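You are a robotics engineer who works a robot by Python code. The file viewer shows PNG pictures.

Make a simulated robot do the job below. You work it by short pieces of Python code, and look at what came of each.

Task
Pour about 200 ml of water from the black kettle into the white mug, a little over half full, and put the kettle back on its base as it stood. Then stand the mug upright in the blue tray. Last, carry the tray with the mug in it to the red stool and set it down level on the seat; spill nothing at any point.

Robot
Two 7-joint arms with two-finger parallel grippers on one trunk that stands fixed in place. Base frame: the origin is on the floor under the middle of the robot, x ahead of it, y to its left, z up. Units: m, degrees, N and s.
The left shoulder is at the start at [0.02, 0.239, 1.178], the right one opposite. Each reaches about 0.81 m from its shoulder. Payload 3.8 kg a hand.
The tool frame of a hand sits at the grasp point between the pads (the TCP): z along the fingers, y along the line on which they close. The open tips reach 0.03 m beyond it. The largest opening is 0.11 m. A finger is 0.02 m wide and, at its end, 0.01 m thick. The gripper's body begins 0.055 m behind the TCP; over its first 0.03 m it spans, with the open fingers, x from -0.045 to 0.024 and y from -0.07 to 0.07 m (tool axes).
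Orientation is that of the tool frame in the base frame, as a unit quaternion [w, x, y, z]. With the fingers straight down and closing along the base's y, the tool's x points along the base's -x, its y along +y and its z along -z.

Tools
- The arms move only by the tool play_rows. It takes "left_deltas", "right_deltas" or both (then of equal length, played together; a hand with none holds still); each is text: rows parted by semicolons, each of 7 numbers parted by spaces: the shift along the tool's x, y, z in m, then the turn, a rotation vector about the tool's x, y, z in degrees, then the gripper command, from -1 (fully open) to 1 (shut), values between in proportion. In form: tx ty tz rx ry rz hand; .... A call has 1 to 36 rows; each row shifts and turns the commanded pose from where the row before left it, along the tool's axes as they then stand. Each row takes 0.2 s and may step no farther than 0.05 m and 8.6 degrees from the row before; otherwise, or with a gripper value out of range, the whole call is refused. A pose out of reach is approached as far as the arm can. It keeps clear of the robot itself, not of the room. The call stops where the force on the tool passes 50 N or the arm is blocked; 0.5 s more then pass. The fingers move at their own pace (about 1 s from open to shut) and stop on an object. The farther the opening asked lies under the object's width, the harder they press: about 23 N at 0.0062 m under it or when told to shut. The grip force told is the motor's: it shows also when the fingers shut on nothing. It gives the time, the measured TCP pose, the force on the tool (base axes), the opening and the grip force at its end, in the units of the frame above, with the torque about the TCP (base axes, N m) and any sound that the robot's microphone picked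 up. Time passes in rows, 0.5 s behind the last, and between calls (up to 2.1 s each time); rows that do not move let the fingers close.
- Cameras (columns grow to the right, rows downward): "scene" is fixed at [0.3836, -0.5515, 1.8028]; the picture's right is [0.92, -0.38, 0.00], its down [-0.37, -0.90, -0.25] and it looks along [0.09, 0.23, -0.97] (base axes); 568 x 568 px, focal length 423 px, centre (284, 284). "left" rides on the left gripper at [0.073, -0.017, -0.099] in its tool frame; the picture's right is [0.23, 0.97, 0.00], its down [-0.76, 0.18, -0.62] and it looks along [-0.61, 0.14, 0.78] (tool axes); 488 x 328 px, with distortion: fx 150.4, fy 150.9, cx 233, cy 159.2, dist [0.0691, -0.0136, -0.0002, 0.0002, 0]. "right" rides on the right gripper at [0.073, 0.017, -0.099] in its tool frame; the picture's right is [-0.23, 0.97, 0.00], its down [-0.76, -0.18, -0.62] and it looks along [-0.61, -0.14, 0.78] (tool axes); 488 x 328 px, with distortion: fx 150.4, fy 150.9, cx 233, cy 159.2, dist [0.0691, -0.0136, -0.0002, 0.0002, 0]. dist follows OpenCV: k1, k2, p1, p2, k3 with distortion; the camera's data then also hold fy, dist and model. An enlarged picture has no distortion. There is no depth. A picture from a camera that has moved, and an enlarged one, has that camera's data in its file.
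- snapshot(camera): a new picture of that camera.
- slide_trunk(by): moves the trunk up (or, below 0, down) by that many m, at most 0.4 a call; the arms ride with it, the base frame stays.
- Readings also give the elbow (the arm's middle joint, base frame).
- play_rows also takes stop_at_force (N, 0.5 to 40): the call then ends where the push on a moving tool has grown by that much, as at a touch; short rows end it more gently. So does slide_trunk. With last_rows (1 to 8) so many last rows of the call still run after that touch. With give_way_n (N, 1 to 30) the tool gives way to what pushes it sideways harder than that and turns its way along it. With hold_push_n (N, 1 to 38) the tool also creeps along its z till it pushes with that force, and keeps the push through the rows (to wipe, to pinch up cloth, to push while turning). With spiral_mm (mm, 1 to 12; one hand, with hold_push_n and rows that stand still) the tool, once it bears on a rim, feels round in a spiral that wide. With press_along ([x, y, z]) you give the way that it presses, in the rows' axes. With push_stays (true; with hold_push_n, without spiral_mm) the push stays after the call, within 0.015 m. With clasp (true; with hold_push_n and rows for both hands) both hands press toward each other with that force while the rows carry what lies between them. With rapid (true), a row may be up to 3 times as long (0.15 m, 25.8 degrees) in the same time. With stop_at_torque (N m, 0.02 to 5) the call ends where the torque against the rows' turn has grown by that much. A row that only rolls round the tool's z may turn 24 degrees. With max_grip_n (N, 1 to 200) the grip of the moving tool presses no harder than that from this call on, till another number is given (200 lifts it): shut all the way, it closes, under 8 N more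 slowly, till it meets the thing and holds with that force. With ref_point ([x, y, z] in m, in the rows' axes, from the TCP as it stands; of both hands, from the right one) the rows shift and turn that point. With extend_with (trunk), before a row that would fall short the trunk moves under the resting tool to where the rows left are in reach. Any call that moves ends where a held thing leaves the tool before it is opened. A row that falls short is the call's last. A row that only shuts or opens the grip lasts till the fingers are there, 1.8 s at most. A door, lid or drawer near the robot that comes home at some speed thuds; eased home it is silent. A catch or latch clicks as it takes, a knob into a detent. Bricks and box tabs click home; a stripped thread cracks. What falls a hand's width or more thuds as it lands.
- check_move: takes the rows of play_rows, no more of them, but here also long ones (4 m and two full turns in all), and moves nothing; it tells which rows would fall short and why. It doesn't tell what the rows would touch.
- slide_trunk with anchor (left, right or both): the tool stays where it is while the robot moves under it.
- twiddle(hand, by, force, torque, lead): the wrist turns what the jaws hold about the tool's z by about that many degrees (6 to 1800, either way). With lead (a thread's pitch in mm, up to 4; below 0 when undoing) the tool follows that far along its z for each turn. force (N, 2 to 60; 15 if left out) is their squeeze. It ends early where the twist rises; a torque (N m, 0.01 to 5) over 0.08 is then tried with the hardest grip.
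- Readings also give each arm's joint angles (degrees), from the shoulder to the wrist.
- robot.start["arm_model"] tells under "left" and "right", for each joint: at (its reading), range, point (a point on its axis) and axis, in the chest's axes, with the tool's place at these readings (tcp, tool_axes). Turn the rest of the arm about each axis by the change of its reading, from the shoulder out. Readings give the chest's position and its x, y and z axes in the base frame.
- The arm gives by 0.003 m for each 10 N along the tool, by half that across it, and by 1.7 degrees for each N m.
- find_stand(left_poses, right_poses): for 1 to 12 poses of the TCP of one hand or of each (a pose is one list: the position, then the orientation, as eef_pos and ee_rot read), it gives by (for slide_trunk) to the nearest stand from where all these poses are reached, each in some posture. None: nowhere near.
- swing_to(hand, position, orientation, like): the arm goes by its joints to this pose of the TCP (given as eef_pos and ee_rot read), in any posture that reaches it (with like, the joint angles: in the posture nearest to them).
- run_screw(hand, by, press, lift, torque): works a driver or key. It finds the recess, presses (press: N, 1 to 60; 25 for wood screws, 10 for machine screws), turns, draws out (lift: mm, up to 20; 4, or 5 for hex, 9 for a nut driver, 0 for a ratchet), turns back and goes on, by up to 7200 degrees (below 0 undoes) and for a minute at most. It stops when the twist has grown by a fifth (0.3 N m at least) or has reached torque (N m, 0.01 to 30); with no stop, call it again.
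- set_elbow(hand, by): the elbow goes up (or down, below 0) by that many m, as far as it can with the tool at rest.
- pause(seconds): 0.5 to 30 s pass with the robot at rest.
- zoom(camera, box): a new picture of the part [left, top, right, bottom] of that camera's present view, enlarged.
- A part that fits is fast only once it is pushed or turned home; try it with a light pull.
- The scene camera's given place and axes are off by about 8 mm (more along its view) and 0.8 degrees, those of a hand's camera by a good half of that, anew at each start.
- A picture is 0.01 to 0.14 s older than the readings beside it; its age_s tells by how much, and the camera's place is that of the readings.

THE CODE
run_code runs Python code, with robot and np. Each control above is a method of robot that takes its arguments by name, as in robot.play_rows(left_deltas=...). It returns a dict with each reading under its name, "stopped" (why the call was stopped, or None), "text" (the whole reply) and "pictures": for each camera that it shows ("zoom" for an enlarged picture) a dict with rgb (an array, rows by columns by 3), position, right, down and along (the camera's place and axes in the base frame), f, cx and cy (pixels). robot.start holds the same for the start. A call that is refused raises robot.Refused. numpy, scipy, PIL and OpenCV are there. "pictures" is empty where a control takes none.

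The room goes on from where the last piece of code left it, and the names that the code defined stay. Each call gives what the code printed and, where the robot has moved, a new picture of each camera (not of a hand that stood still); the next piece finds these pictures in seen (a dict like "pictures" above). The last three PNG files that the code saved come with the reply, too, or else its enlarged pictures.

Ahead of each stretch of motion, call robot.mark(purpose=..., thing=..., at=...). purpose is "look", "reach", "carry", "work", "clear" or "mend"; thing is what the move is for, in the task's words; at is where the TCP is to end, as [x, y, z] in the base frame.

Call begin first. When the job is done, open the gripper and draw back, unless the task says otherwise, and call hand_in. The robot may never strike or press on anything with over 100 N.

Request:
begin()

```text
The code runs in /workdir/runs/start0.
clock: 0.0
left_eef_pos: [0.418, -0.0537, 1.1963]
left_ee_rot: [0.0, 0.0, 1.0, 0.0]
left_wrist_force: [0.5, -0.1, -0.2]
left_ft_torque: [-0.03, -0.02, 0.0]
left_width: 0.1098
left_grip_force: 0.1
left_joint angles: [107.5, 0.1, -74.9, 72.1, -77.2, 109.3, -103.5]
left_elbow: [0.3267, 0.2099, 1.2806]
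right_eef_pos: [0.3034, -0.4052, 1.1881]
right_ee_rot: [0.0, 0.0, 1.0, 0.0]
right_wrist_force: [0.7, -0.6, -0.5]
right_ft_torque: [-0.03, -0.01, 0.03]
right_width: 0.1098
right_grip_force: 0.1
right_joint angles: [2.3, 111.7, 21.4, 114.6, -59.9, 100.8, -148.7]
right_elbow: [0.0399, -0.533, 1.3081]
trunk travel left (down, up): [-0.274, 0.296]
chest position: [0.0007, 0.0001, 1.1779]
chest axes: [[1.0, 0.0, 0.0], [0.0, 1.0, 0.0], [0.0, 0.0, 1.0]]
at 0 s; pictures: scene, right, left
```

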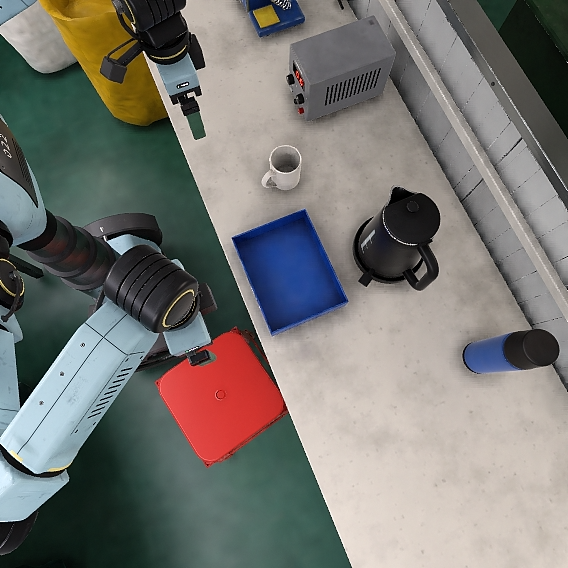

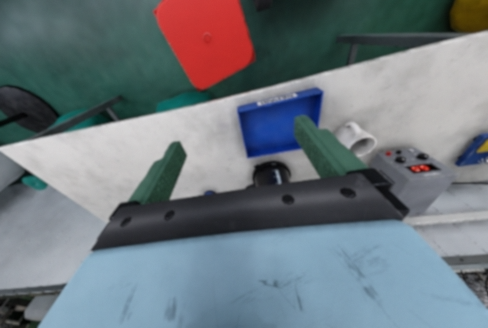

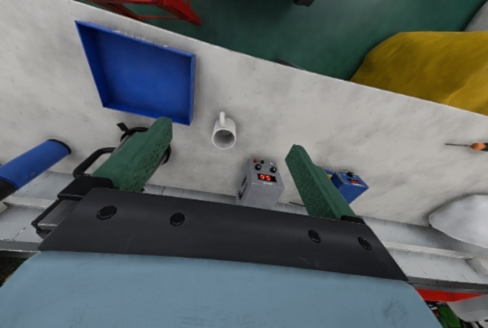

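```python
import numpy as np, json
from PIL import Image
s=robot.start
print(s.keys())
for k,v in s['pictures'].items():
    print(k,{kk:(vv if kk!='rgb' else vv.shape) for kk,vv in v.items()})
print(json.dumps(s['arm_model'],default=str))
z1=robot.zoom(camera='scene',box=[335,170,465,300])
z2=robot.zoom(camera='scene',box=[235,120,330,215])
z3=robot.zoom(camera='scene',box=[215,195,365,345])
print(z1['text'])
print({kk:(vv if kk!='rgb' else vv.shape) for kk,vv in z1['pictures']['zoom'].items()})
```

```text
dict_keys(['stopped', 'text', 'clock', 'left_eef_pos', 'left_ee_rot', 'left_wrist_force', 'left_ft_torque', 'left_width', 'left_grip_force', 'left_joint angles', 'left_elbow', 'right_eef_pos', 'right_ee_rot', 'right_wrist_force', 'right_ft_torque', 'right_width', 'right_grip_force', 'right_joint angles', 'right_elbow', 'trunk travel left (down, up)', 'chest position', 'chest axes', 'pictures', 'arm_model'])
scene {'position': array([ 0.3836, -0.5515,  1.8028]), 'right': array([ 0.9244, -0.3813,  0.    ]), 'down': array([-0.3693, -0.8954, -0.2488]), 'along': array([ 0.0949,  0.23  , -0.9686]), 'f': 423.2, 'cx': 284.0, 'cy': 284.0, 'age_s': 0.064, 'rgb': (568, 568, 3)}
right {'position': array([ 0.2303, -0.3888,  1.2879]), 'right': array([ 2.289e-01,  9.735e-01, -3.000e-04]), 'down': array([ 0.7606, -0.1786,  0.6242]), 'along': array([ 0.6075, -0.1431, -0.7813]), 'f': 150.4, 'cx': 233.0, 'cy': 159.2, 'fy': 150.9, 'dist': array([ 0.0691, -0.0136, -0.0002,  0.0002,  0.    ]), 'model': 'radial', 'age_s': 0.036, 'rgb': (328, 488, 3)}
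left {'position': array([ 0.3441, -0.0711,  1.2937]), 'right': array([-2.271e-01,  9.738e-01,  8.000e-04]), 'down': array([0.7616, 0.177 , 0.6234]), 'along': array([ 0.607 ,  0.1421, -0.7818]), 'f': 150.4, 'cx': 233.0, 'cy': 159.2, 'fy': 150.9, 'dist': array([ 0.0691, -0.0136, -0.0002,  0.0002,  0.    ]), 'model': 'radial', 'age_s': 0.031, 'rgb': (328, 488, 3)}
{"left": {"at": [107.46, 0.11, -74.86, 72.12, -77.22, 109.25, -103.47], "range": [[-66.0, 170.0], [-23.0, 147.0], [-147.0, 147.0], [2.0, 144.0], [-164.0, 164.0], [-115.0, 115.0], [-172.0, 172.0]], "point": [[0.02, 0.1698, 0.0], [0.02, 0.2388, 0.0], [0.1123, 0.239, 0.029], [0.3253, 0.2109, 0.1041], [0.3738, 0.1322, 0.1417], [0.4183, -0.0535, 0.2084], [0.4183, -0.0535, 0.1534]], "axis": [[0.0, -1.0, 0.0], [-0.3, 0.0, 0.9539], [-0.9539, -0.0018, -0.3], [0.2901, -0.2612, -0.9207], [-0.22, 0.9181, -0.3297], [0.9725, 0.233, 0.0], [0.0, 0.0, 1.0]], "slides": [false, false, false, false, false, false, false], "tcp": [0.4183, -0.0535, 0.0184], "tool_axes": [[-1.0, -0.0001, 0.0], [-0.0001, 1.0, 0.0], [0.0, 0.0, -1.0]]}, "right": {"at": [2.25, 111.71, 21.4, 114.62, -59.93, 100.79, -148.73], "range": [[-66.0, 170.0], [-23.0, 147.0], [-147.0, 147.0], [2.0, 144.0], [-164.0, 164.0], [-115.0, 115.0], [-172.0, 172.0]], "point": [[0.02, -0.1698, 0.0], [0.02, -0.2388, 0.0], [0.0186, -0.3287, 0.0358], [0.0424, -0.5343, 0.1303], [0.1333, -0.5091, 0.1627], [0.3033, -0.406, 0.2006], [0.3033, -0.406, 0.1456]], "axis": [[0.0, -1.0, 0.0], [-0.9992, 0.0, -0.0393], [-0.0145, -0.929, 0.3697], [-0.3986, 0.3445, 0.85], [0.8397, 0.5097, 0.1872], [-0.5189, 0.8549, -0.0002], [0.0001, -0.0001, -1.0]], "slides": [false, false, false, false, false, false, false], "tcp": [0.3033, -0.406, 0.0106], "tool_axes": [[-1.0, 0.0002, -0.0001], [0.0002, 1.0, -0.0001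], [0.0001, -0.0001, -1.0]]}}
4.37 times; it has an f, cx and cy of its own
{'position': array([ 0.3836, -0.5515,  1.8028]), 'right': array([ 0.9244, -0.3813,  0.    ]), 'down': array([-0.3693, -0.8954, -0.2488]), 'along': array([ 0.0949,  0.23  , -0.9686]), 'f': 1849.1, 'cx': -222.8, 'cy': 498.1, 'age_s': 0.064, 'rgb': (568, 568, 3)}
at 0 s; pictures: 002_zoom.png, 003_zoom.png, 004_zoom.png
```

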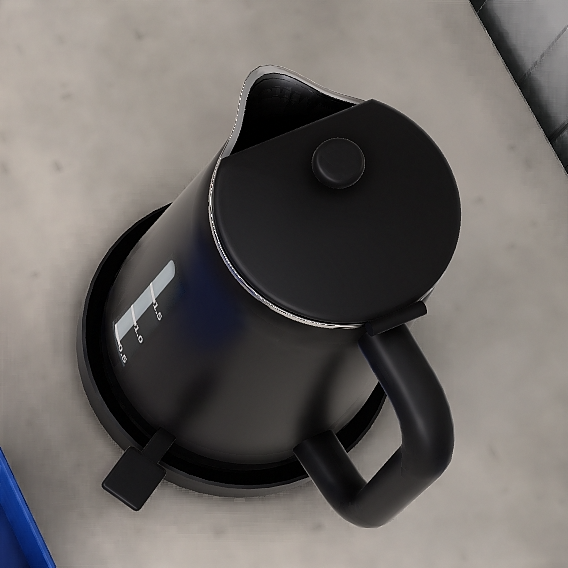

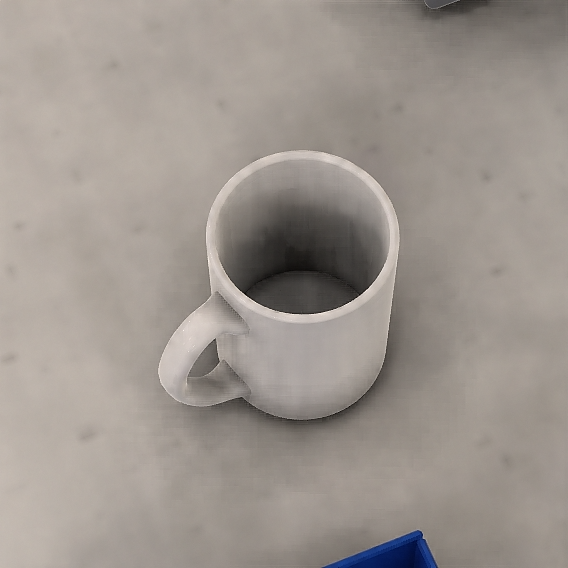

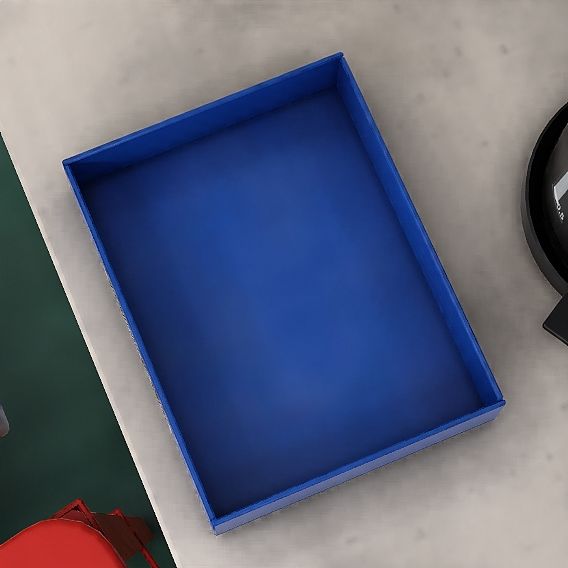

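```python
P={}
P['k']=z1['pictures']['zoom'];P['m']=z2['pictures']['zoom'];P['t']=z3['pictures']['zoom']
for k in ['scene','left','right']: P[k]=s['pictures'][k]
def Z(name,cam,box):
    r=robot.zoom(camera=cam,box=box); P[name]=r['pictures']['zoom']
    print(name,{kk:(vv if kk!='rgb' else vv.shape) for kk,vv in P[name].items()})
Z('Lt','left',[60,10,260,160])
Z('Rt','right',[220,70,390,200])
Z('Rs','right',[130,0,290,110])
```

```text
Lt {'position': array([ 0.3441, -0.0711,  1.2937]), 'right': array([-2.271e-01,  9.738e-01,  8.000e-04]), 'down': array([0.7616, 0.177 , 0.6234]), 'along': array([ 0.607 ,  0.1421, -0.7818]), 'f': 346.6, 'cx': 400.6, 'cy': 325.5, 'age_s': 0.031, 'rgb': (327, 488, 3)}
Rt {'position': array([ 0.2303, -0.3888,  1.2879]), 'right': array([ 2.289e-01,  9.735e-01, -3.000e-04]), 'down': array([ 0.7606, -0.1786,  0.6242]), 'along': array([ 0.6075, -0.1431, -0.7813]), 'f': 386.7, 'cx': 69.5, 'cy': 223.4, 'age_s': 0.036, 'rgb': (327, 488, 3)}
Rs {'position': array([ 0.2303, -0.3888,  1.2879]), 'right': array([ 2.289e-01,  9.735e-01, -3.000e-04]), 'down': array([ 0.7606, -0.1786,  0.6242]), 'along': array([ 0.6075, -0.1431, -0.7813]), 'f': 471.3, 'cx': 312.3, 'cy': 473.2, 'age_s': 0.036, 'rgb': (327, 488, 3)}
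at 0 s; pictures: 005_zoom.png, 006_zoom.png, 007_zoom.png
```

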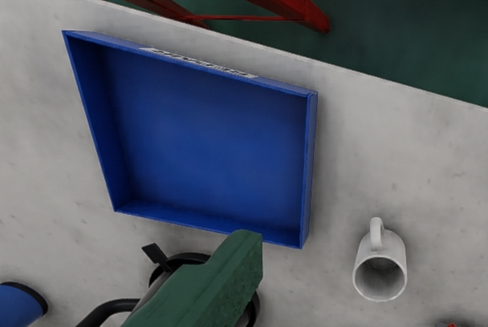

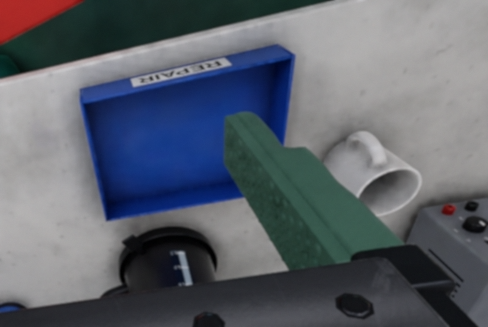

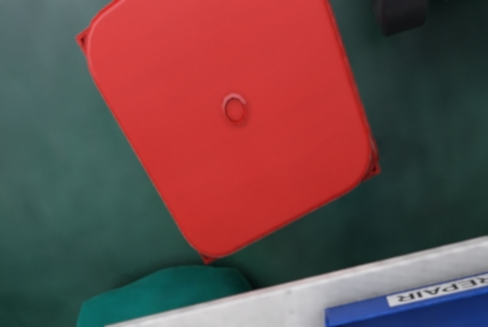

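```python
import cv2
def ray(c,u,v):
    if 'dist' in c and c.get('dist') is not None:
        K=np.array([[c['f'],0,c['cx']],[0,c.get('fy',c['f']),c['cy']],[0,0,1]])
        x,y=cv2.undistortPoints(np.array([[[u,v]]],float),K,np.array(c['dist'],float))[0,0]
    else:
        x=(u-c['cx'])/c['f'];y=(v-c['cy'])/c['f']
    d=x*np.array(c['right'])+y*np.array(c['down'])+np.array(c['along'])
    return np.array(c['position'],float),d/np.linalg.norm(d)
def tri(obs):
    A=np.zeros((3,3));b=np.zeros(3);rs=[]
    for n,u,v in obs:
        o,d=ray(P[n] if isinstance(n,str) else n,u,v);M=np.eye(3)-np.outer(d,d);A+=M;b+=M@o;rs.append((o,M))
    p=np.linalg.solve(A,b)
    return p.round(4),[round(float(np.linalg.norm(M@(p-o))),4) for o,M in rs]
def onz(n,u,v,z):
    o,d=ray(P[n] if isinstance(n,str) else n,u,v);return (o+d*(z-o[2])/d[2])
def proj(n,p):
    c=P[n] if isinstance(n,str) else n
    q=np.atleast_2d(p)-c['position'];X=q@c['right'];Y=q@c['down'];Zz=q@c['along']
    x=X/Zz;y=Y/Zz
    if c.get('dist') is not None:
        k1,k2,p1,p2,k3=c['dist'];r2=x*x+y*y;f=1+k1*r2+k2*r2**2+k3*r2**3
        x,y=x*f+2*p1*x*y+p2*(r2+2*x*x),y*f+p1*(r2+2*y*y)+2*p2*x*y
    return np.stack([x*c['f']+c['cx'],y*c.get('fy',c['f'])+c['cy']],-1)
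print('tray near-left',tri([('t',64,162),('Lt',315,94),('Rt',293,54)]))
print('tray near-right',tri([('t',213,527),('Lt',63,32),('Rt',82,101)]))
print('tray far-left',tri([('t',342,54),('Lt',302,248)]))
print('tray far-right',tri([('t',504,402),('Lt',115,211),('Rt',107,220)]))
print('mug rim',tri([('m',302.5,236),('Lt',379,279),('Rt',388,191)]))
print('stool',tri([('scene',220.5,394.5),('Rs',235,108)]))
print('switch',tri([('k',134,476),('Lt',154,253),('Rt',131,243)]))
print('tray bottom near-left',tri([('Lt',318,91),('Rt',277,45)]))
print('tray bottom near-right',tri([('t',216,535),('Rt',80,90)]))
Z('s','scene',[140,310,310,480])
Z('k2','scene',[385,220,455,300])
Z('k3','scene',[345,205,405,265])
```

```text
tray near-left (array([ 0.4086, -0.1602,  0.8129]), [0.0035, 0.0033, 0.0066])
tray near-right (array([ 0.4086, -0.4166,  0.8201]), [0.0027, 0.0017, 0.0016])
tray far-left (array([ 0.6022, -0.1603,  0.8209]), [0.0009, 0.0009])
tray far-right (array([ 0.6042, -0.4161,  0.8182]), [0.0015, 0.0009, 0.0018])
mug rim (array([ 0.601 , -0.0423,  0.866 ]), [0.005, 0.0005, 0.0048])
stool (array([ 0.2167, -0.4855,  0.5557]), [0.0028, 0.0028])
switch (array([ 0.668 , -0.3834,  0.8089]), [0.004, 0.0003, 0.0039])
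tray bottom near-left (array([ 0.4109, -0.1638,  0.7691]), [0.0035, 0.0035])
tray bottom near-right (array([ 0.4078, -0.4177,  0.7828]), [0.0011, 0.0011])
s {'position': array([ 0.3836, -0.5515,  1.8028]), 'right': array([ 0.9244, -0.3813,  0.    ]), 'down': array([-0.3693, -0.8954, -0.2488]), 'along': array([ 0.0949,  0.23  , -0.9686]), 'f': 1414.0, 'cx': 481.1, 'cy': -86.9, 'age_s': 0.064, 'rgb': (568, 568, 3)}
k2 {'position': array([ 0.3836, -0.5515,  1.8028]), 'right': array([ 0.9244, -0.3813,  0.    ]), 'down': array([-0.3693, -0.8954, -0.2488]), 'along': array([ 0.0949,  0.23  , -0.9686]), 'f': 3004.8, 'cx': -681.6, 'cy': 454.4, 'age_s': 0.064, 'rgb': (568, 568, 3)}
k3 {'position': array([ 0.3836, -0.5515,  1.8028]), 'right': array([ 0.9244, -0.3813,  0.    ]), 'down': array([-0.3693, -0.8954, -0.2488]), 'along': array([ 0.0949,  0.23  , -0.9686]), 'f': 4006.4, 'cx': -577.5, 'cy': 747.9, 'age_s': 0.064, 'rgb': (568, 568, 3)}
at 0 s; pictures: 008_zoom.png, 009_zoom.png, 010_zoom.png
```

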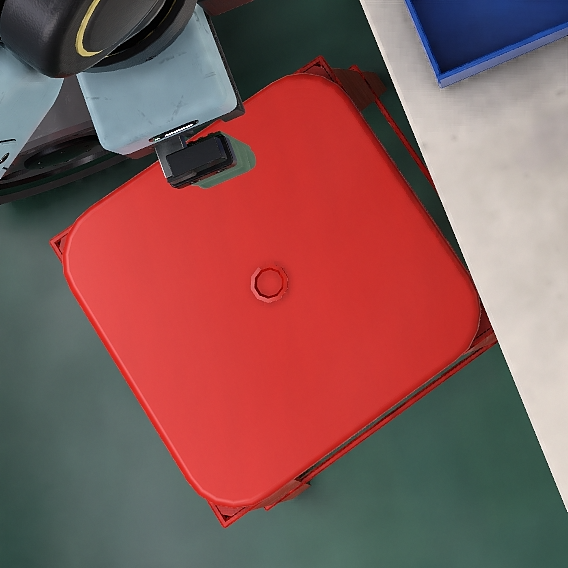

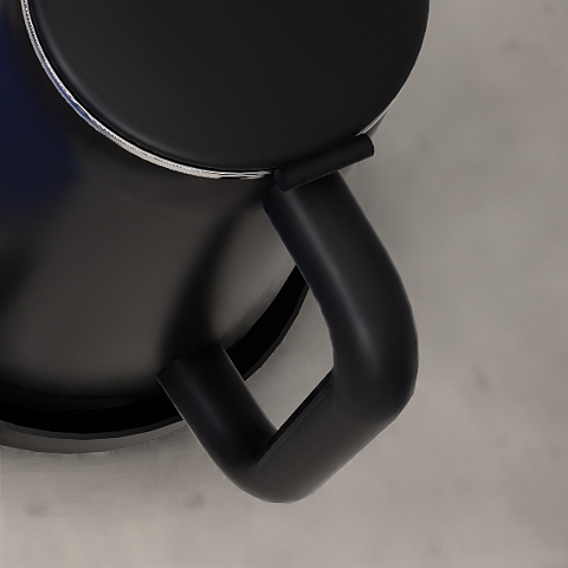

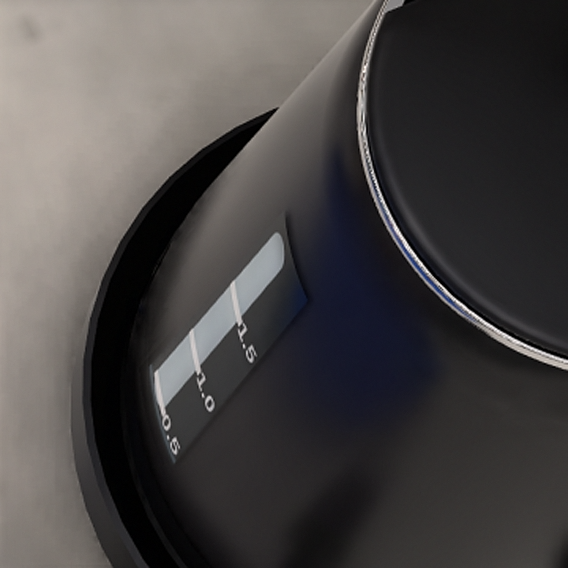

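```python
from scipy.optimize import least_squares
def circ(n,pts,z):
    q=np.array([onz(n,u,v,z)[:2] for u,v in pts])
    r=least_squares(lambda a:np.linalg.norm(q-a[:2],axis=1)-a[2],[*q.mean(0),0.05])
    return r.x.round(4),round(float(np.abs(r.fun).max()),4)
def bright(n,fn,g=0.5,sc=2):
    a=(P[n] if isinstance(n,str) else n)['rgb'].astype(float)/255
    im=Image.fromarray((a**g*255).astype(np.uint8));im=im.resize((im.width*sc,im.height*sc),Image.LANCZOS);im.save(fn)
bright('k','kb.png')
bright('k2','k2b.png')
base=[(170,204),(133,224),(100,264),(84,310),(85,360),(104,408),(130,440),(190,476),(240,485),(290,481),(385,400),(365,437)]
lid=[(224,152),(209,200),(219,255),(260,303),(320,327),(362,324),(440,280),(461,215),(445,155),(400,112)]
for z in [0.79,0.80,0.81]: print('base',z,circ('k',base,z))
for z in [0.96,0.98,1.0,1.02,1.04]: print('lid',z,circ('k',lid,z),'spout',onz('k',262,66,z).round(4),'hinge',onz('k',397,318,z).round(4))
rim=[(302,150),(206,237),(399,236),(303,322),(235,176),(371,176),(235,298),(371,297)]
for z in [0.86,0.87]: print('rim',z,circ('m',rim,z))
bot=[(250,402),(275,415),(305,419),(340,411),(370,388),(384,360)]
for z in [0.76,0.77,0.78]: print('bot',z,circ('m',bot,z))
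for uv in [(325,57),(52,242),(225,527)]: print(onz('s',*uv,0.55))
print([onz('scene',*uv,0.775).round(3) for uv in [(352,567),(146,56),(565,383),(392,78),(476,358),(305,122),(382,96)]])
```

```text
base 0.79 (array([ 0.7664, -0.3234,  0.0902]), 0.0011)
base 0.8 (array([ 0.7626, -0.3257,  0.0894]), 0.0011)
base 0.81 (array([ 0.7589, -0.3279,  0.0885]), 0.0011)
lid 0.96 (array([ 0.7749, -0.3199,  0.0621]), 0.0017) spout [ 0.7757 -0.2374  0.96  ] hinge [ 0.7769 -0.3825  0.96  ]
lid 0.98 (array([ 0.7656, -0.3254,  0.0606]), 0.0017) spout [ 0.7664 -0.2449  0.98  ] hinge [ 0.7676 -0.3865  0.98  ]
lid 1.0 (array([ 0.7563, -0.3309,  0.0592]), 0.0016) spout [ 0.7571 -0.2523  1.    ] hinge [ 0.7583 -0.3905  1.    ]
lid 1.02 (array([ 0.747 , -0.3364,  0.0577]), 0.0016) spout [ 0.7478 -0.2598  1.02  ] hinge [ 0.7489 -0.3945  1.02  ]
lid 1.04 (array([ 0.7378, -0.3419,  0.0562]), 0.0016) spout [ 0.7385 -0.2673  1.04  ] hinge [ 0.7396 -0.3985  1.04  ]
rim 0.86 (array([ 0.6017, -0.0333,  0.04  ]), 0.0003)
rim 0.87 (array([ 0.5994, -0.0388,  0.0396]), 0.0003)
bot 0.76 (array([ 0.604 , -0.0287,  0.0379]), 0.0001)
bot 0.77 (array([ 0.6019, -0.0337,  0.0376]), 0.0001)
bot 0.78 (array([ 0.5998, -0.0387,  0.0372]), 0.0001)
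[ 0.32721563 -0.32339272  0.55      ]
[ 0.05220783 -0.38375682  0.55      ]
[ 0.11263447 -0.65586179  0.55      ]
[array([ 0.38 , -0.941,  0.775]), array([0.374, 0.479, 0.775]), array([ 1.007, -0.784,  0.775]), array([1.003, 0.138, 0.775]), array([ 0.84 , -0.653,  0.775]), array([0.716, 0.1  , 0.775]), array([0.95 , 0.095, 0.775])]
at 0 s; pictures: kb.png, k2b.png
```

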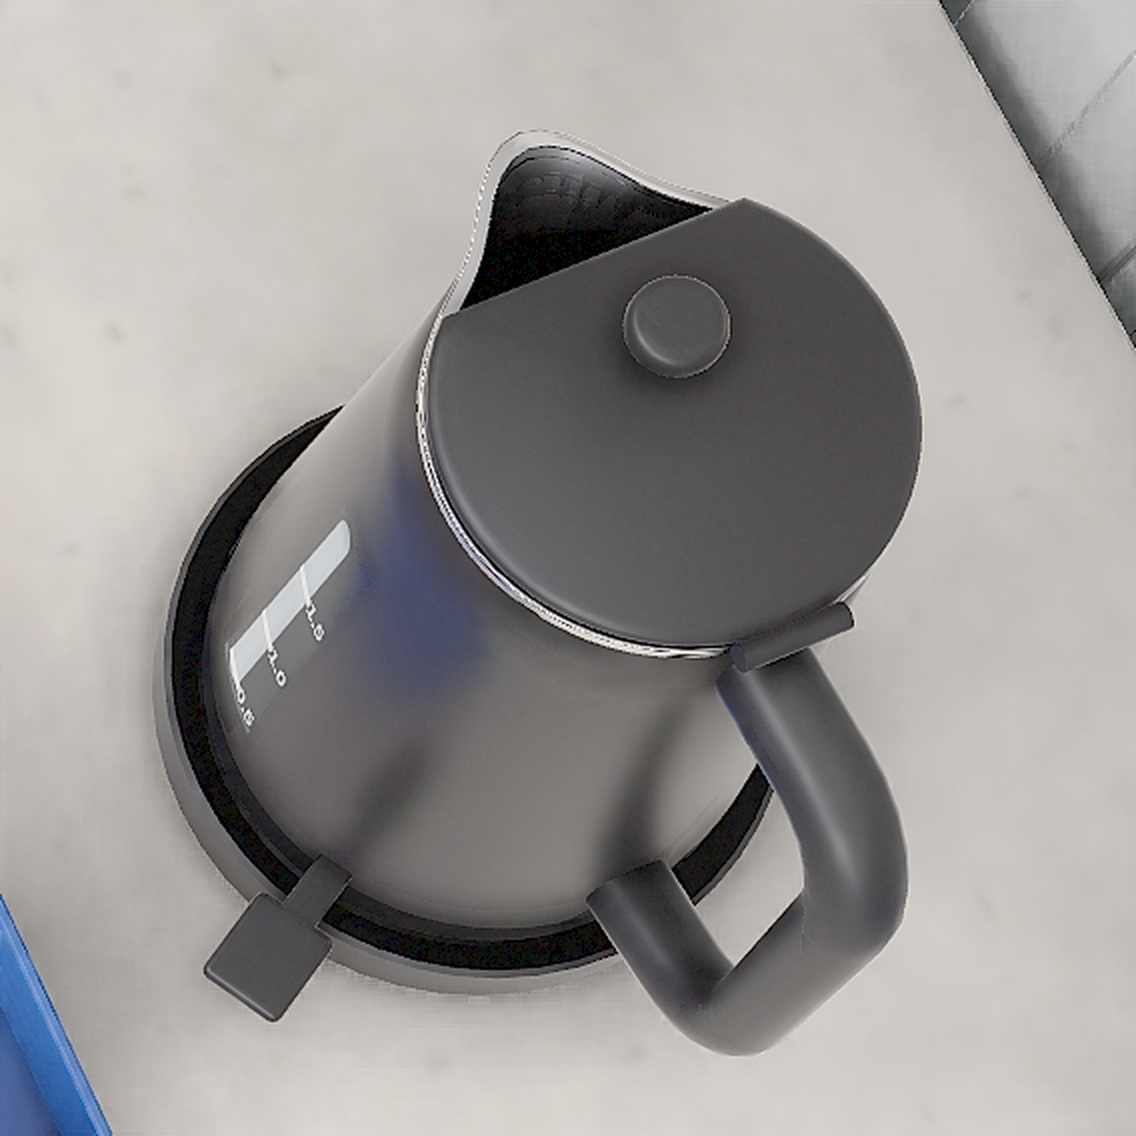

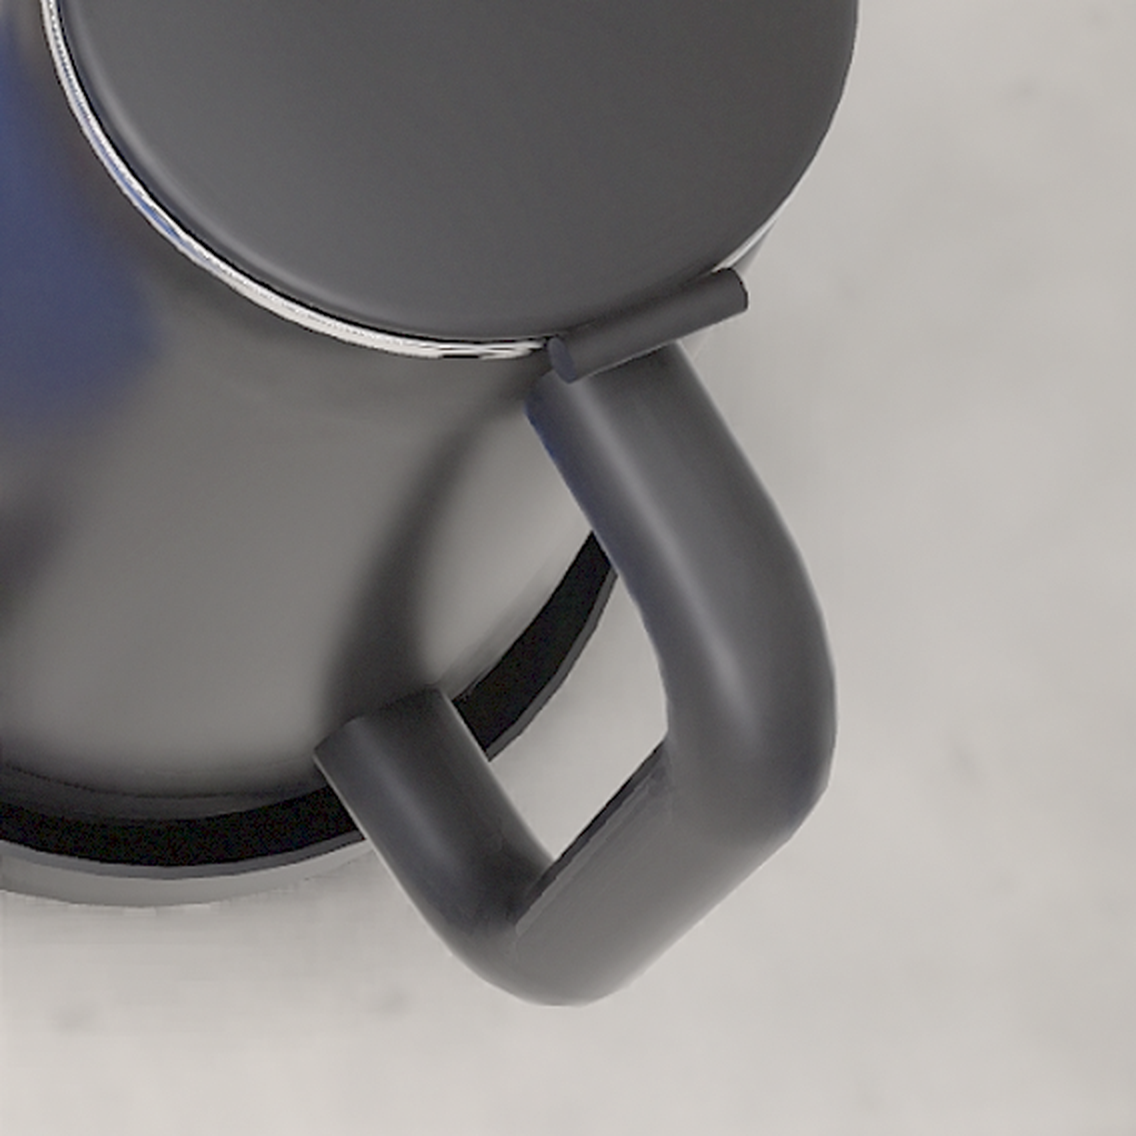

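```python
def onx(n,u,v,x):
    o,d=ray(P[n] if isinstance(n,str) else n,u,v);return (o+d*(x-o[0])/d[0])
for nm,uv in dict(uroot=(303,187),umid=(345,265),ubend=(373,345),ubend2=(365,395),mid=(325,435),lbend=(283,470),lmid=(230,420),lroot=(190,360)).items():
    print(nm,onx('k2',*uv,0.765).round(4))
print('flat edge',onx('k2',331,385,0.753).round(4),onx('k2',258,468,0.753).round(4))
for z in [0.95,1.0,1.03,1.05]: print(z,onz('scene',540,348,z).round(3))
Z('Lk','left',[0,100,190,230])
Z('b','scene',[450,300,568,418])
Z('Rk','right',[235,150,305,200])
```

```text
uroot [ 0.765  -0.3879  0.9646]
umid [ 0.765  -0.4143  0.9654]
ubend [ 0.765  -0.438   0.9572]
ubend2 [ 0.765  -0.4482  0.9363]
mid [ 0.765  -0.4502  0.8965]
lbend [ 0.765  -0.4508  0.8536]
lmid [ 0.765  -0.4263  0.8324]
lroot [ 0.765  -0.4013  0.8247]
flat edge [ 0.753  -0.4427  0.9456] [ 0.753  -0.4484  0.8658]
0.95 [ 0.891 -0.667  0.95 ]
1.0 [ 0.861 -0.66   1.   ]
1.03 [ 0.843 -0.656  1.03 ]
1.05 [ 0.831 -0.653  1.05 ]
Lk {'position': array([ 0.3441, -0.0711,  1.2937]), 'right': array([-2.271e-01,  9.738e-01,  8.000e-04]), 'down': array([0.7616, 0.177 , 0.6234]), 'along': array([ 0.607 ,  0.1421, -0.7818]), 'f': 386.7, 'cx': 574.6, 'cy': 149.3, 'age_s': 0.031, 'rgb': (327, 488, 3)}
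b {'position': array([ 0.3836, -0.5515,  1.8028]), 'right': array([ 0.9244, -0.3813,  0.    ]), 'down': array([-0.3693, -0.8954, -0.2488]), 'along': array([ 0.0949,  0.23  , -0.9686]), 'f': 2037.1, 'cx': -799.1, 'cy': -77.0, 'age_s': 0.064, 'rgb': (568, 568, 3)}
Rk {'position': array([ 0.2303, -0.3888,  1.2879]), 'right': array([ 2.289e-01,  9.735e-01, -3.000e-04]), 'down': array([ 0.7606, -0.1786,  0.6242]), 'along': array([ 0.6075, -0.1431, -0.7813]), 'f': 993.5, 'cx': 3.1, 'cy': 60.3, 'age_s': 0.036, 'rgb': (327, 488, 3)}
at 0 s; pictures: 011_zoom.png, 012_zoom.png, 013_zoom.png
```

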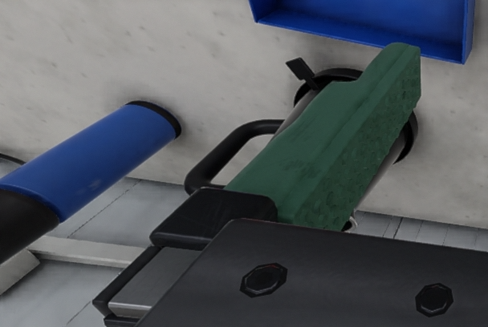

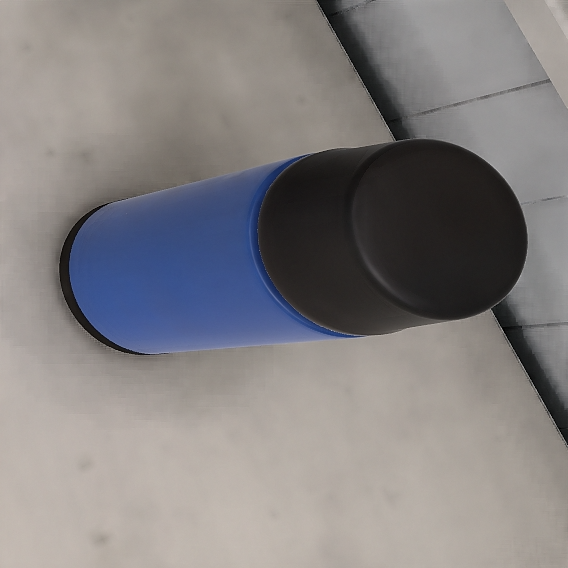

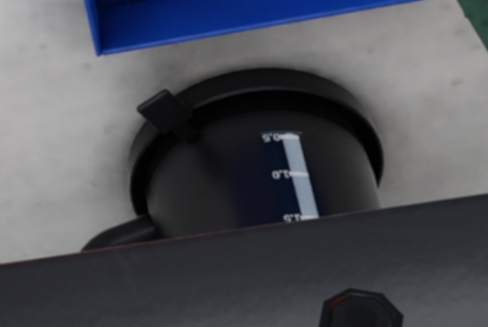

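```python
print(tri([('k2',283,470),('Lk',240,137)]),tri([('k2',190,360),('Lk',283,127)]),tri([('k2',365,395),('Lk',196,180)]))
from scipy.spatial.transform import Rotation as R, Slerp
def q2R(q): return R.from_quat([q[1],q[2],q[3],q[0]])
def R2q(r): q=r.as_quat(); return [float(q[3]),float(q[0]),float(q[1]),float(q[2])]
def frame(z,x):
    z=np.array(z,float);z/=np.linalg.norm(z);x=np.array(x,float);x-=z*(x@z);x/=np.linalg.norm(x)
    return R.from_matrix(np.stack([x,np.cross(z,x),z],1))
def Rz(a): return R.from_euler('z',a,degrees=True)
def Rx(a): return R.from_euler('x',a,degrees=True)
def Ry(a): return R.from_euler('y',a,degrees=True)
last=dict(s)
def pose(h): return np.array(last[h+'_eef_pos'],float),q2R(last[h+'_ee_rot'])
def rows(p0,r0,seq):
    out=[]
    for p,r,g in seq:
        t=r0.inv().apply(np.array(p)-p0);w=(r0.inv()*r).as_rotvec(degrees=True)
        out.append(' '.join(f'{x:.5f}' for x in t)+' '+' '.join(f'{x:.3f}' for x in w)+f' {g:.3f}')
        p0=np.array(p,float);r0=r
    return '; '.join(out)
AM=s['arm_model']
def fk(h,q,full=False):
    m=AM[h];T=np.eye(4);pts=[]
    for i in range(7):
        ax=np.array(m['axis'][i]);ax=ax/np.linalg.norm(ax);pt=np.array(m['point'][i])
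        pts.append(T[:3,:3]@pt+T[:3,3])
        Rm=R.from_rotvec(ax*np.radians(q[i]-m['at'][i])).as_matrix()
        Ti=np.eye(4);Ti[:3,:3]=Rm;Ti[:3,3]=pt-Rm@pt;T=T@Ti
    p=T[:3,:3]@np.array(m['tcp'])+T[:3,3];r=R.from_matrix(T[:3,:3]@np.array(m['tool_axes']).T)
    return (p,r,np.array(pts)) if full else (p,r)
def ik(h,p,r,q0,cz=1.178,w=0.0003):
    rg=np.array(AM[h]['range']);q0=np.clip(np.array(q0,float),rg[:,0]+1.01,rg[:,1]-1.01)
    def f(q):
        pp,rr=fk(h,q);return np.r_[(pp+[0,0,cz]-p)*10,(rr.inv()*r).as_rotvec()*2,(q-q0)*w]
    o=least_squares(f,q0,bounds=(rg[:,0]+1,rg[:,1]-1));return o.x.round(1),round(float(np.linalg.norm(o.fun[:3])/10),4),round(float(np.degrees(np.linalg.norm(o.fun[3:6])/2)),1)
for th in [30,45,60]:
  for sg in [1,-1]:
    t=np.radians(th);Rg=frame([0,np.cos(t),-np.sin(t)],[0,0,sg])
    pg=np.array([0.765,-0.43,0.93])
    print(th,sg,ik('right',pg,Rg,last['right_joint angles']))
    print(robot.check_move(right_deltas=rows(*pose('right'),[(pg-Rg.apply([0,0,0.12]),Rg,-1),(pg,Rg,-1)]))['text'])
```

```text
(array([ 0.7625, -0.4512,  0.8619]), [0.0008, 0.0008]) (array([ 0.7562, -0.4053,  0.8389]), [0.0035, 0.0035]) (array([ 0.7623, -0.4483,  0.947 ]), [0.0021, 0.0021])
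30 1 (array([ -65. ,  146. ,    8.2,   56.8,   34.3,   49.4, -125.3]), 0.1619, 35.7)
right hand would fall short: row 1, 2 (row 1: joint 1, 2 at its end (1 is at the shoulder); short by 0.29 m and 58.0 degrees; no clear posture reaches the last pose from here; with extend_with the robot looks for a place from which the rows are in reach)
30 -1 (array([ -65. ,  146. ,    8.2,   56.8, -145.6,  -49.4, -125.4]), 0.1618, 35.7)
right hand would fall short: row 1, 2 (row 1: joint 7 at its end (1 is at the shoulder); short by 0.415 m and 83.0 degrees; no clear posture reaches the last pose from here; with extend_with the robot looks for a place from which the rows are in reach)
45 1 (array([ -65. ,  146. ,   12.5,   56.2,   17.3,   44.5, -119.3]), 0.1528, 31.8)
right hand would fall short: row 1, 2 (row 1: joint 1, 2 at its end (1 is at the shoulder); short by 0.264 m and 51.0 degrees; no clear posture reaches the last pose from here; with extend_with the robot looks for a place from which the rows are in reach)
45 -1 (array([ -65. ,  146. ,   12.5,   56.2, -162.6,  -44.5, -119.4]), 0.1528, 31.8)
right hand would fall short: row 1, 2 (row 1: joint 1, 7 at its end (1 is at the shoulder); short by 0.395 m and 77.0 degrees; no clear posture reaches the last pose from here; with extend_with the robot looks for a place from which the rows are in reach)
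60 1 (array([ -65. ,  146. ,   17. ,   56.5,   -1.9,   40.5, -110.5]), 0.1456, 28.6)
right hand would fall short: row 1, 2 (row 1: joint 1, 2 at its end (1 is at the shoulder); short by 0.237 m and 45.0 degrees; no clear posture reaches the last pose from here; with extend_with the robot looks for a place from which the rows are in reach)
60 -1 (array([ -65. ,  146. ,   11.1,   57.4, -163. ,  -39.9, -124.1]), 0.1448, 30.4)
right hand would fall short: row 1, 2 (row 1: joint 1, 7 at its end (1 is at the shoulder); short by 0.382 m and 73.0 degrees; no clear posture reaches the last pose from here; with extend_with the robot looks for a place from which the rows are in reach)
at 0 s; pictures: scene
```

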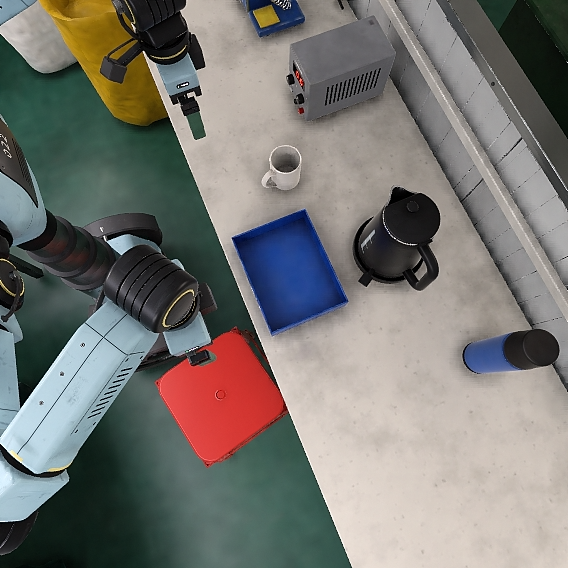

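```python
def Rtool(yaw,pitch,up=1):
    return Rz(yaw)*Ry(pitch)*frame([1,0,0],[0,0,up])
rng=np.random.default_rng(0)
def iks(h,p,r,cz,n=12):
    rg=np.array(AM[h]['range']);out=[]
    for i in range(n):
        q0=rg[:,0]+rng.random(7)*(rg[:,1]-rg[:,0])
        q,e,a=ik(h,p,r,q0,cz,w=0.00003)
        if e<0.002 and a<1: out.append((q,(fk(h,q,True)[2][3]+[0,0,cz]).round(3)))
    return out
for cz in [1.0,1.05,1.1]:
  for pitch in [0,10,20]:
    r=Rtool(0,pitch);p=np.array([0.753,-0.45,0.905]);w=p-r.apply([0,0,0.19])
    print(cz,pitch,np.linalg.norm(w-[0.02,-0.2388,cz]).round(4))
for up in [1,-1]:
    print(up)
    for q,e in iks('right',np.array([0.753,-0.45,0.905]),Rtool(0,10,up),1.02): print(q,e)
# two-hand tray check
Rd=frame([0,0,-1],[-1,0,0])
for rl in [Rz(12)*Rd,Rz(192)*Rd]:
    print(robot.find_stand(left_poses=[[0.19,-0.362,0.59]+R2q(rl)],right_poses=[[0.244,-0.612,0.59]+R2q(rl)])['text'])
```

```text
1.0 0 0.5903
1.0 10 0.5886
1.0 20 0.5941
1.05 0 0.6004
1.05 10 0.5959
1.05 20 0.5987
1.1 0 0.6144
1.1 10 0.6073
1.1 20 0.6074
1
[  67.4    2.5   54.5   47.7 -163.    43.7  -66.1] [ 0.323 -0.277  0.912]
[  56.9   22.2    1.4   47.7 -136.1   31.   -31.7] [ 0.286 -0.361  0.882]
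[  60.5   10.    31.    47.7 -150.5   39.3  -50.9] [ 0.306 -0.31   0.887]
[ 83.9  43.7 -95.9  47.7  -2.6  -3.9 -83.2] [ 0.272 -0.44   0.99 ]
[  92.7    0.9  118.    47.7  163.    43.7 -106.2] [ 0.342 -0.27   1.021]
[  89.6   42.8 -109.8   47.7  -43.7   -5.9  -32. ] [ 0.275 -0.437  1.008]
[  74.3   43.   -72.6   47.7 -127.4    7.8   24.9] [ 0.268 -0.438  0.96 ]
-1
[  57.8   16.4   15.1   47.7 -142.5   35.2  139.4] [ 0.295 -0.337  0.881]
[ 92.7   0.9 118.   47.7 163.   43.7  73.8] [ 0.342 -0.27   1.021]
[ 57.3  18.1  11.1  47.7  39.5 -34.  -38. ] [ 0.292 -0.344  0.88 ]
[ 83.5  43.7 -95.   47.7   1.4  -3.8  92.2] [ 0.271 -0.44   0.989]
[  90.8   42.4 -112.9   47.7  131.6    6.6  -25.1] [ 0.277 -0.436  1.012]
[  68.9   41.2  -58.5   47.7 -122.    11.8 -171. ] [ 0.267 -0.432  0.941]
[ 62.    7.8  37.1  47.7  26.3 -40.7 -54.9] [ 0.311 -0.3    0.892]
by: None
by: None
at 0 s; pictures: scene
```

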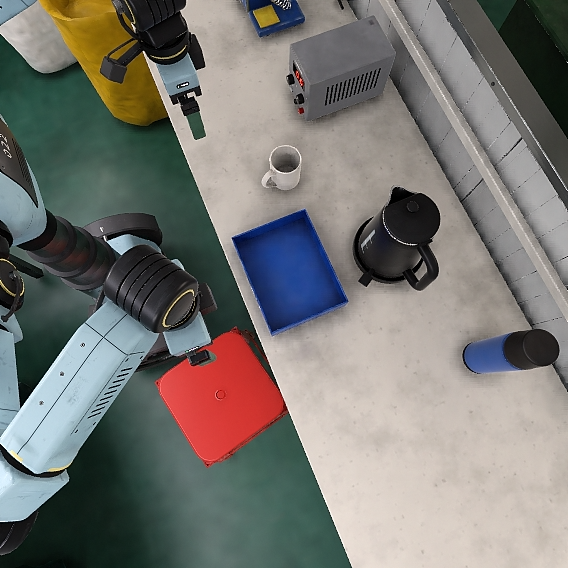

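```python
C=np.array([0.763,-0.326,0.0])
def about(c,rot,p,r): return c+rot.apply(p-c),rot*r
cz=1.05
Rs=Rtool(0,20);ps=np.array([0.763,-0.45,0.90])-Rs.apply([0,0,0.008])
seq=[(ps-Rs.apply([0,0,d]),Rs) for d in [0.12,0.08,0.04,0]]
seq+=[about(C,Rz(-a),ps,Rs) for a in [15,30,45,58]]
Rc=Rtool(32,45);pc=C+Rz(32).apply([-0.097,0,0.93])
p1,r1=seq[-1];p1=p1-r1.apply([0,0,0.06]);p2=pc-Rc.apply([0,0,0.1])
sl=Slerp([0,1],R.concatenate([r1,Rc]))
seq+=[(p1+(p2-p1)*t,sl(t)) for t in np.linspace(0,1,6)]+[(pc,Rc)]
q=[50,55,-50,80,-120,30,0]
for i,(p,r) in enumerate(seq):
    q,e,a=ik('right',p,r,q,cz)
    if i==0:qpre=q
    print(p.round(3),q,e,a,(fk('right',q,True)[2][3]+[0,0,cz]).round(3))
q0=np.array(last['right_joint angles'])
for t in np.linspace(0,1,9):
    p,r,pts=fk('right',q0+(qpre-q0)*t,True);print((p+[0,0,1.178]).round(3),r.apply([0,0,1]).round(2),(pts[3]+[0,0,1.178]).round(3))
```

```text
[ 0.643 -0.45   0.944] [  49.2   57.9  -37.    86.2 -136.8   37.6   25.4] 0.0 0.0 [ 0.176 -0.502  0.946]
[ 0.68 -0.45  0.93] [  54.2   51.3  -39.8   74.7 -134.8   34.5   18.7] 0.0 0.0 [ 0.209 -0.479  0.942]
[ 0.718 -0.45   0.916] [  59.7   44.2  -42.5   60.8 -130.2   30.3    9.5] 0.0 0.0 [ 0.243 -0.449  0.945]
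[ 0.755 -0.45   0.903] [  66.2   35.   -42.8   41.2 -119.3   25.4   -8.6] 0.0 0.0 [ 0.281 -0.407  0.959]
[ 0.724 -0.444  0.903] [  59.1   39.5  -44.    62.7 -163.    38.9   42.9] 0.0 0.0 [ 0.256 -0.428  0.934]
[ 0.694 -0.43   0.903] [  85.7   45.2  -98.1   72.2 -163.    55.4   90.4] 0.0 0.0 [ 0.267 -0.447  1.027]
[ 0.67  -0.408  0.903] [  85.4   39.7  -97.6   73.7 -162.3   76.3   96.9] 0.0 0.0 [ 0.286 -0.422  1.025]
[ 0.654 -0.385  0.903] [  84.8   32.2  -96.5   68.7 -160.2   91.   101.2] 0.0 0.0 [ 0.307 -0.386  1.021]
[ 0.624 -0.338  0.923] [  86.6   31.8  -95.7   79.2 -159.   101.7  103. ] 0.0 0.0 [ 0.309 -0.384  1.03 ]
[ 0.623 -0.353  0.939] [  89.7   43.4  -95.3   91.5 -156.    87.6   91.4] 0.0 0.0 [ 0.274 -0.439  1.046]
[ 0.623 -0.368  0.954] [  92.7   53.5  -94.    96.6 -147.8   69.9   74.9] 0.0 0.0 [ 0.235 -0.48   1.058]
[ 0.622 -0.384  0.97 ] [  95.4   60.4  -92.3   94.1 -129.2   53.6   48.8] 0.0 0.0 [ 0.204 -0.505  1.066]
[ 0.621 -0.399  0.985] [ 94.1  62.3 -85.5  84.1 -99.5  49.7   9.5] 0.0 0.0 [ 0.195 -0.511  1.065]
[ 0.621 -0.415  1.001] [ 91.8  57.6 -76.1  65.9 -76.5  63.4 -26.4] 0.0 0.0 [ 0.217 -0.496  1.063]
[ 0.681 -0.377  0.93 ] [ 85.7  44.8 -76.6  50.7 -76.3  56.4 -32.7] 0.0 0.0 [ 0.269 -0.446  1.038]
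[ 0.303 -0.406  1.189] [ 0.  0. -1.] [ 0.042 -0.534  1.308]
[ 0.344 -0.444  1.172] [ 0.2   0.05 -0.98] [ 0.036 -0.548  1.271]
[ 0.384 -0.48   1.153] [ 0.38  0.06 -0.92] [ 0.036 -0.557  1.233]
[ 0.424 -0.509  1.132] [ 0.52  0.05 -0.85] [ 0.045 -0.561  1.196]
[ 0.465 -0.528  1.109] [ 0.64  0.02 -0.77] [ 0.061 -0.559  1.161]
[ 0.508 -0.533  1.089] [ 0.74 -0.01 -0.68] [ 0.083 -0.553  1.13 ]
[ 0.554 -0.522  1.075] [ 0.82 -0.03 -0.57] [ 0.111 -0.541  1.104]
[ 0.599 -0.495  1.068] [ 0.89 -0.03 -0.46] [ 0.143 -0.524  1.086]
[ 0.643 -0.45   1.072] [ 0.94  0.   -0.34] [ 0.176 -0.502  1.074]
at 0 s; pictures: none, as the robot has not moved
```

```python
def upd(r,show=True):
    for k,v in r.items():
        if k not in('pictures',): last[k]=v
    if show:
        for k in ['stopped','clock','right_eef_pos','right_ee_rot','right_wrist_force','right_ft_torque','right_width','right_grip_force','right_joint angles','right_elbow','chest position']:
            print(' ',k,r.get(k))
        ex=[k for k in r if k not in s and k!='pictures']
        for k in ex: print(' ',k,r[k])
    return r
ppre=ps-Rs.apply([0,0,0.12])
qpre,e,a=ik('right',ppre,Rs,[85,62,-85,86,-130,35,20],1.05);print(qpre,e,a)
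robot.mark(purpose='reach',thing='black kettle',at=ps.round(4).tolist())
r=upd(robot.swing_to(hand='right',position=(ppre+[0,0,0.128]).tolist(),orientation=R2q(Rs),like=qpre.tolist()))
print(r['text'])
P['R1']=robot.snapshot(camera='right')['pictures']['right']
Z('R1z','right',[110,0,330,150])
if r['stopped'] is None:
    r=upd(robot.slide_trunk(by=-0.128))
    Z('R2z','right',[110,0,330,150])
```

```text
[  74.    65.9  -75.3   86.2 -139.4   27.4   46.4] 0.0 0.0
  stopped None
  clock 4.2
  right_eef_pos [0.6427, -0.4498, 1.0721]
  right_ee_rot [0.003, 0.82, 0.0, 0.572]
  right_wrist_force [0.2, -0.3, -0.3]
  right_ft_torque [-0.01, 0.0, -0.03]
  right_width 0.1098
  right_grip_force 0.1
  right_joint angles [69.9, 65.3, -69.2, 86.3, -138.4, 29.3, 43.0]
  right_elbow [0.1732, -0.5188, 1.1298]
  chest position [0.0004, -0.0003, 1.1767]
clock: 4.2
left_eef_pos: [0.418, -0.0537, 1.1963]
left_ee_rot: [0.0, 0.0, 1.0, 0.0]
left_wrist_force: [-0.5, 0.2, -0.7]
left_ft_torque: [-0.02, 0.01, 0.05]
left_width: 0.1098
left_grip_force: 0.1
left_joint angles: [107.7, 0.1, -75.2, 72.0, -76.9, 109.1, -103.6]
left_elbow: [0.3267, 0.2099, 1.2806]
right_eef_pos: [0.6427, -0.4498, 1.0721]
right_ee_rot: [0.003, 0.82, 0.0, 0.572]
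right_wrist_force: [0.2, -0.3, -0.3]
right_ft_torque: [-0.01, 0.0, -0.03]
right_width: 0.1098
right_grip_force: 0.1
right_joint angles: [69.9, 65.3, -69.2, 86.3, -138.4, 29.3, 43.0]
right_elbow: [0.1732, -0.5188, 1.1298]
trunk travel left (down, up): [-0.274, 0.296]
chest position: [0.0004, -0.0003, 1.1767]
chest axes: [[1.0, 0.0, 0.0], [0.0, 1.0, -0.0001], [0.0, 0.0001, 1.0]]
R1z {'position': array([ 0.5757, -0.4651,  1.1761]), 'right': array([-0.0809, -0.9742, -0.2105]), 'down': array([-0.8472,  0.1785, -0.5004]), 'along': array([ 0.5251,  0.1378, -0.8398]), 'f': 344.4, 'cx': 271.4, 'cy': 345.8, 'age_s': 0.036, 'rgb': (327, 488, 3)}
  stopped None
  clock 6.3
  right_eef_pos [0.6426, -0.4497, 0.944]
  right_ee_rot [-0.001, 0.819, -0.002, 0.574]
  right_wrist_force [-0.3, 0.9, 0.3]
  right_ft_torque [-0.01, -0.02, 0.0]
  right_width 0.1098
  right_grip_force 0.1
  right_joint angles [70.4, 65.5, -70.1, 86.3, -138.9, 28.5, 44.1]
  right_elbow [0.1721, -0.5224, 1.0074]
  chest position [0.0002, -0.0006, 1.0502]
R2z {'position': array([ 0.5743, -0.4679,  1.047 ]), 'right': array([-0.0792, -0.9731, -0.2161]), 'down': array([-0.8447,  0.1807, -0.5039]), 'along': array([ 0.5294,  0.1426, -0.8363]), 'f': 344.4, 'cx': 271.4, 'cy': 345.8, 'age_s': 0.029, 'rgb': (327, 488, 3)}
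at 6 s; pictures: scene, right, left, 026_zoom.png, 028_zoom.png
```

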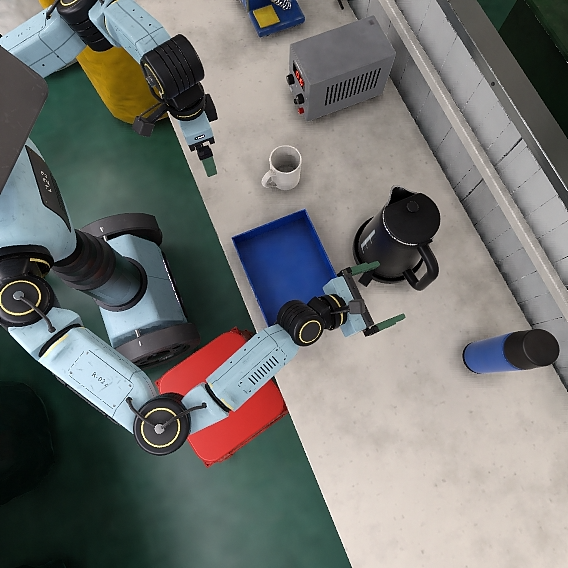

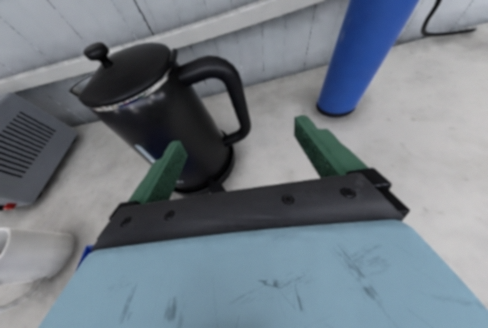

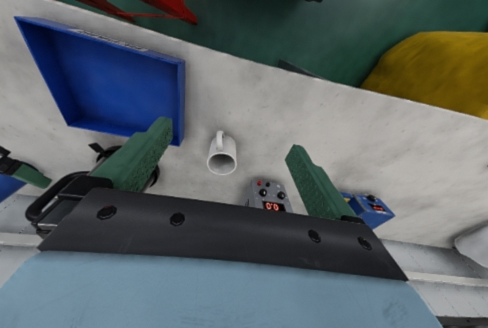

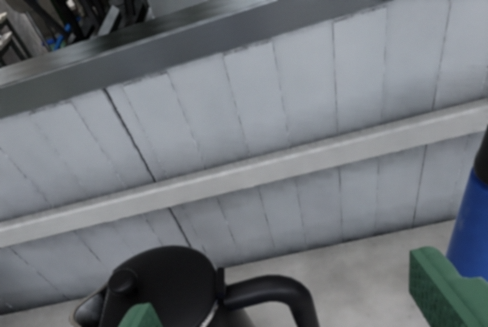

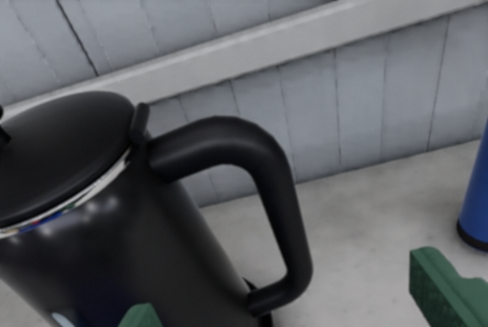

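```python
P['R2']=seen['right'];P['L2']=seen['left'];P['S2']=seen['scene']
def Zq(name,cam,box):
    P[name]=robot.zoom(camera=cam,box=box)['pictures']['zoom']
Zq('R2k','right',[55,25,275,205])
Zq('L2m','left',[182,122,262,182])
Zq('S2h','scene',[325,245,425,345])
from PIL import ImageDraw
def rect(n,o,eu,ev,ur,vr,fn,res=0.0004,g=0.6,grid=0.02):
    us=np.arange(ur[0],ur[1],res*np.sign(ur[1]-ur[0]));vs=np.arange(vr[0],vr[1],res*np.sign(vr[1]-vr[0]))
    U,V=np.meshgrid(us,vs);pts=np.array(o)+U.reshape(-1,1)*np.array(eu)+V.reshape(-1,1)*np.array(ev)
    uv=proj(n,pts).reshape(*U.shape,2).astype(np.float32)
    c=P[n] if isinstance(n,str) else n
    a=cv2.remap(c['rgb'],uv[...,0]-0.5,uv[...,1]-0.5,cv2.INTER_CUBIC)
    im=Image.fromarray(((a/255.)**g*255).astype(np.uint8));d=ImageDraw.Draw(im,'RGBA')
    for u in np.arange(np.ceil(min(ur)/grid)*grid,max(ur),grid):
        x=abs(u-ur[0])/res;d.line([(x,0),(x,im.height)],fill=(255,255,0,70));d.text((x+2,2),f'{u:.2f}',fill=(255,0,0))
    for v in np.arange(np.ceil(min(vr)/grid)*grid,max(vr),grid):
        y=abs(v-vr[0])/res;d.line([(0,y),(im.width,y)],fill=(255,255,0,70));d.text((2,y+2),f'{v:.2f}',fill=(255,0,0))
    im.save(fn);return im
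rect('R2k',[0.763,0,0],[0,1,0],[0,0,1],(-0.21,-0.50),(1.05,0.76),'side.png',res=0.0003)
bright('R2k','R2k.png',0.6);bright('L2m','L2m.png',1)
```

```text
at 6 s; pictures: side.png, R2k.png, L2m.png
```

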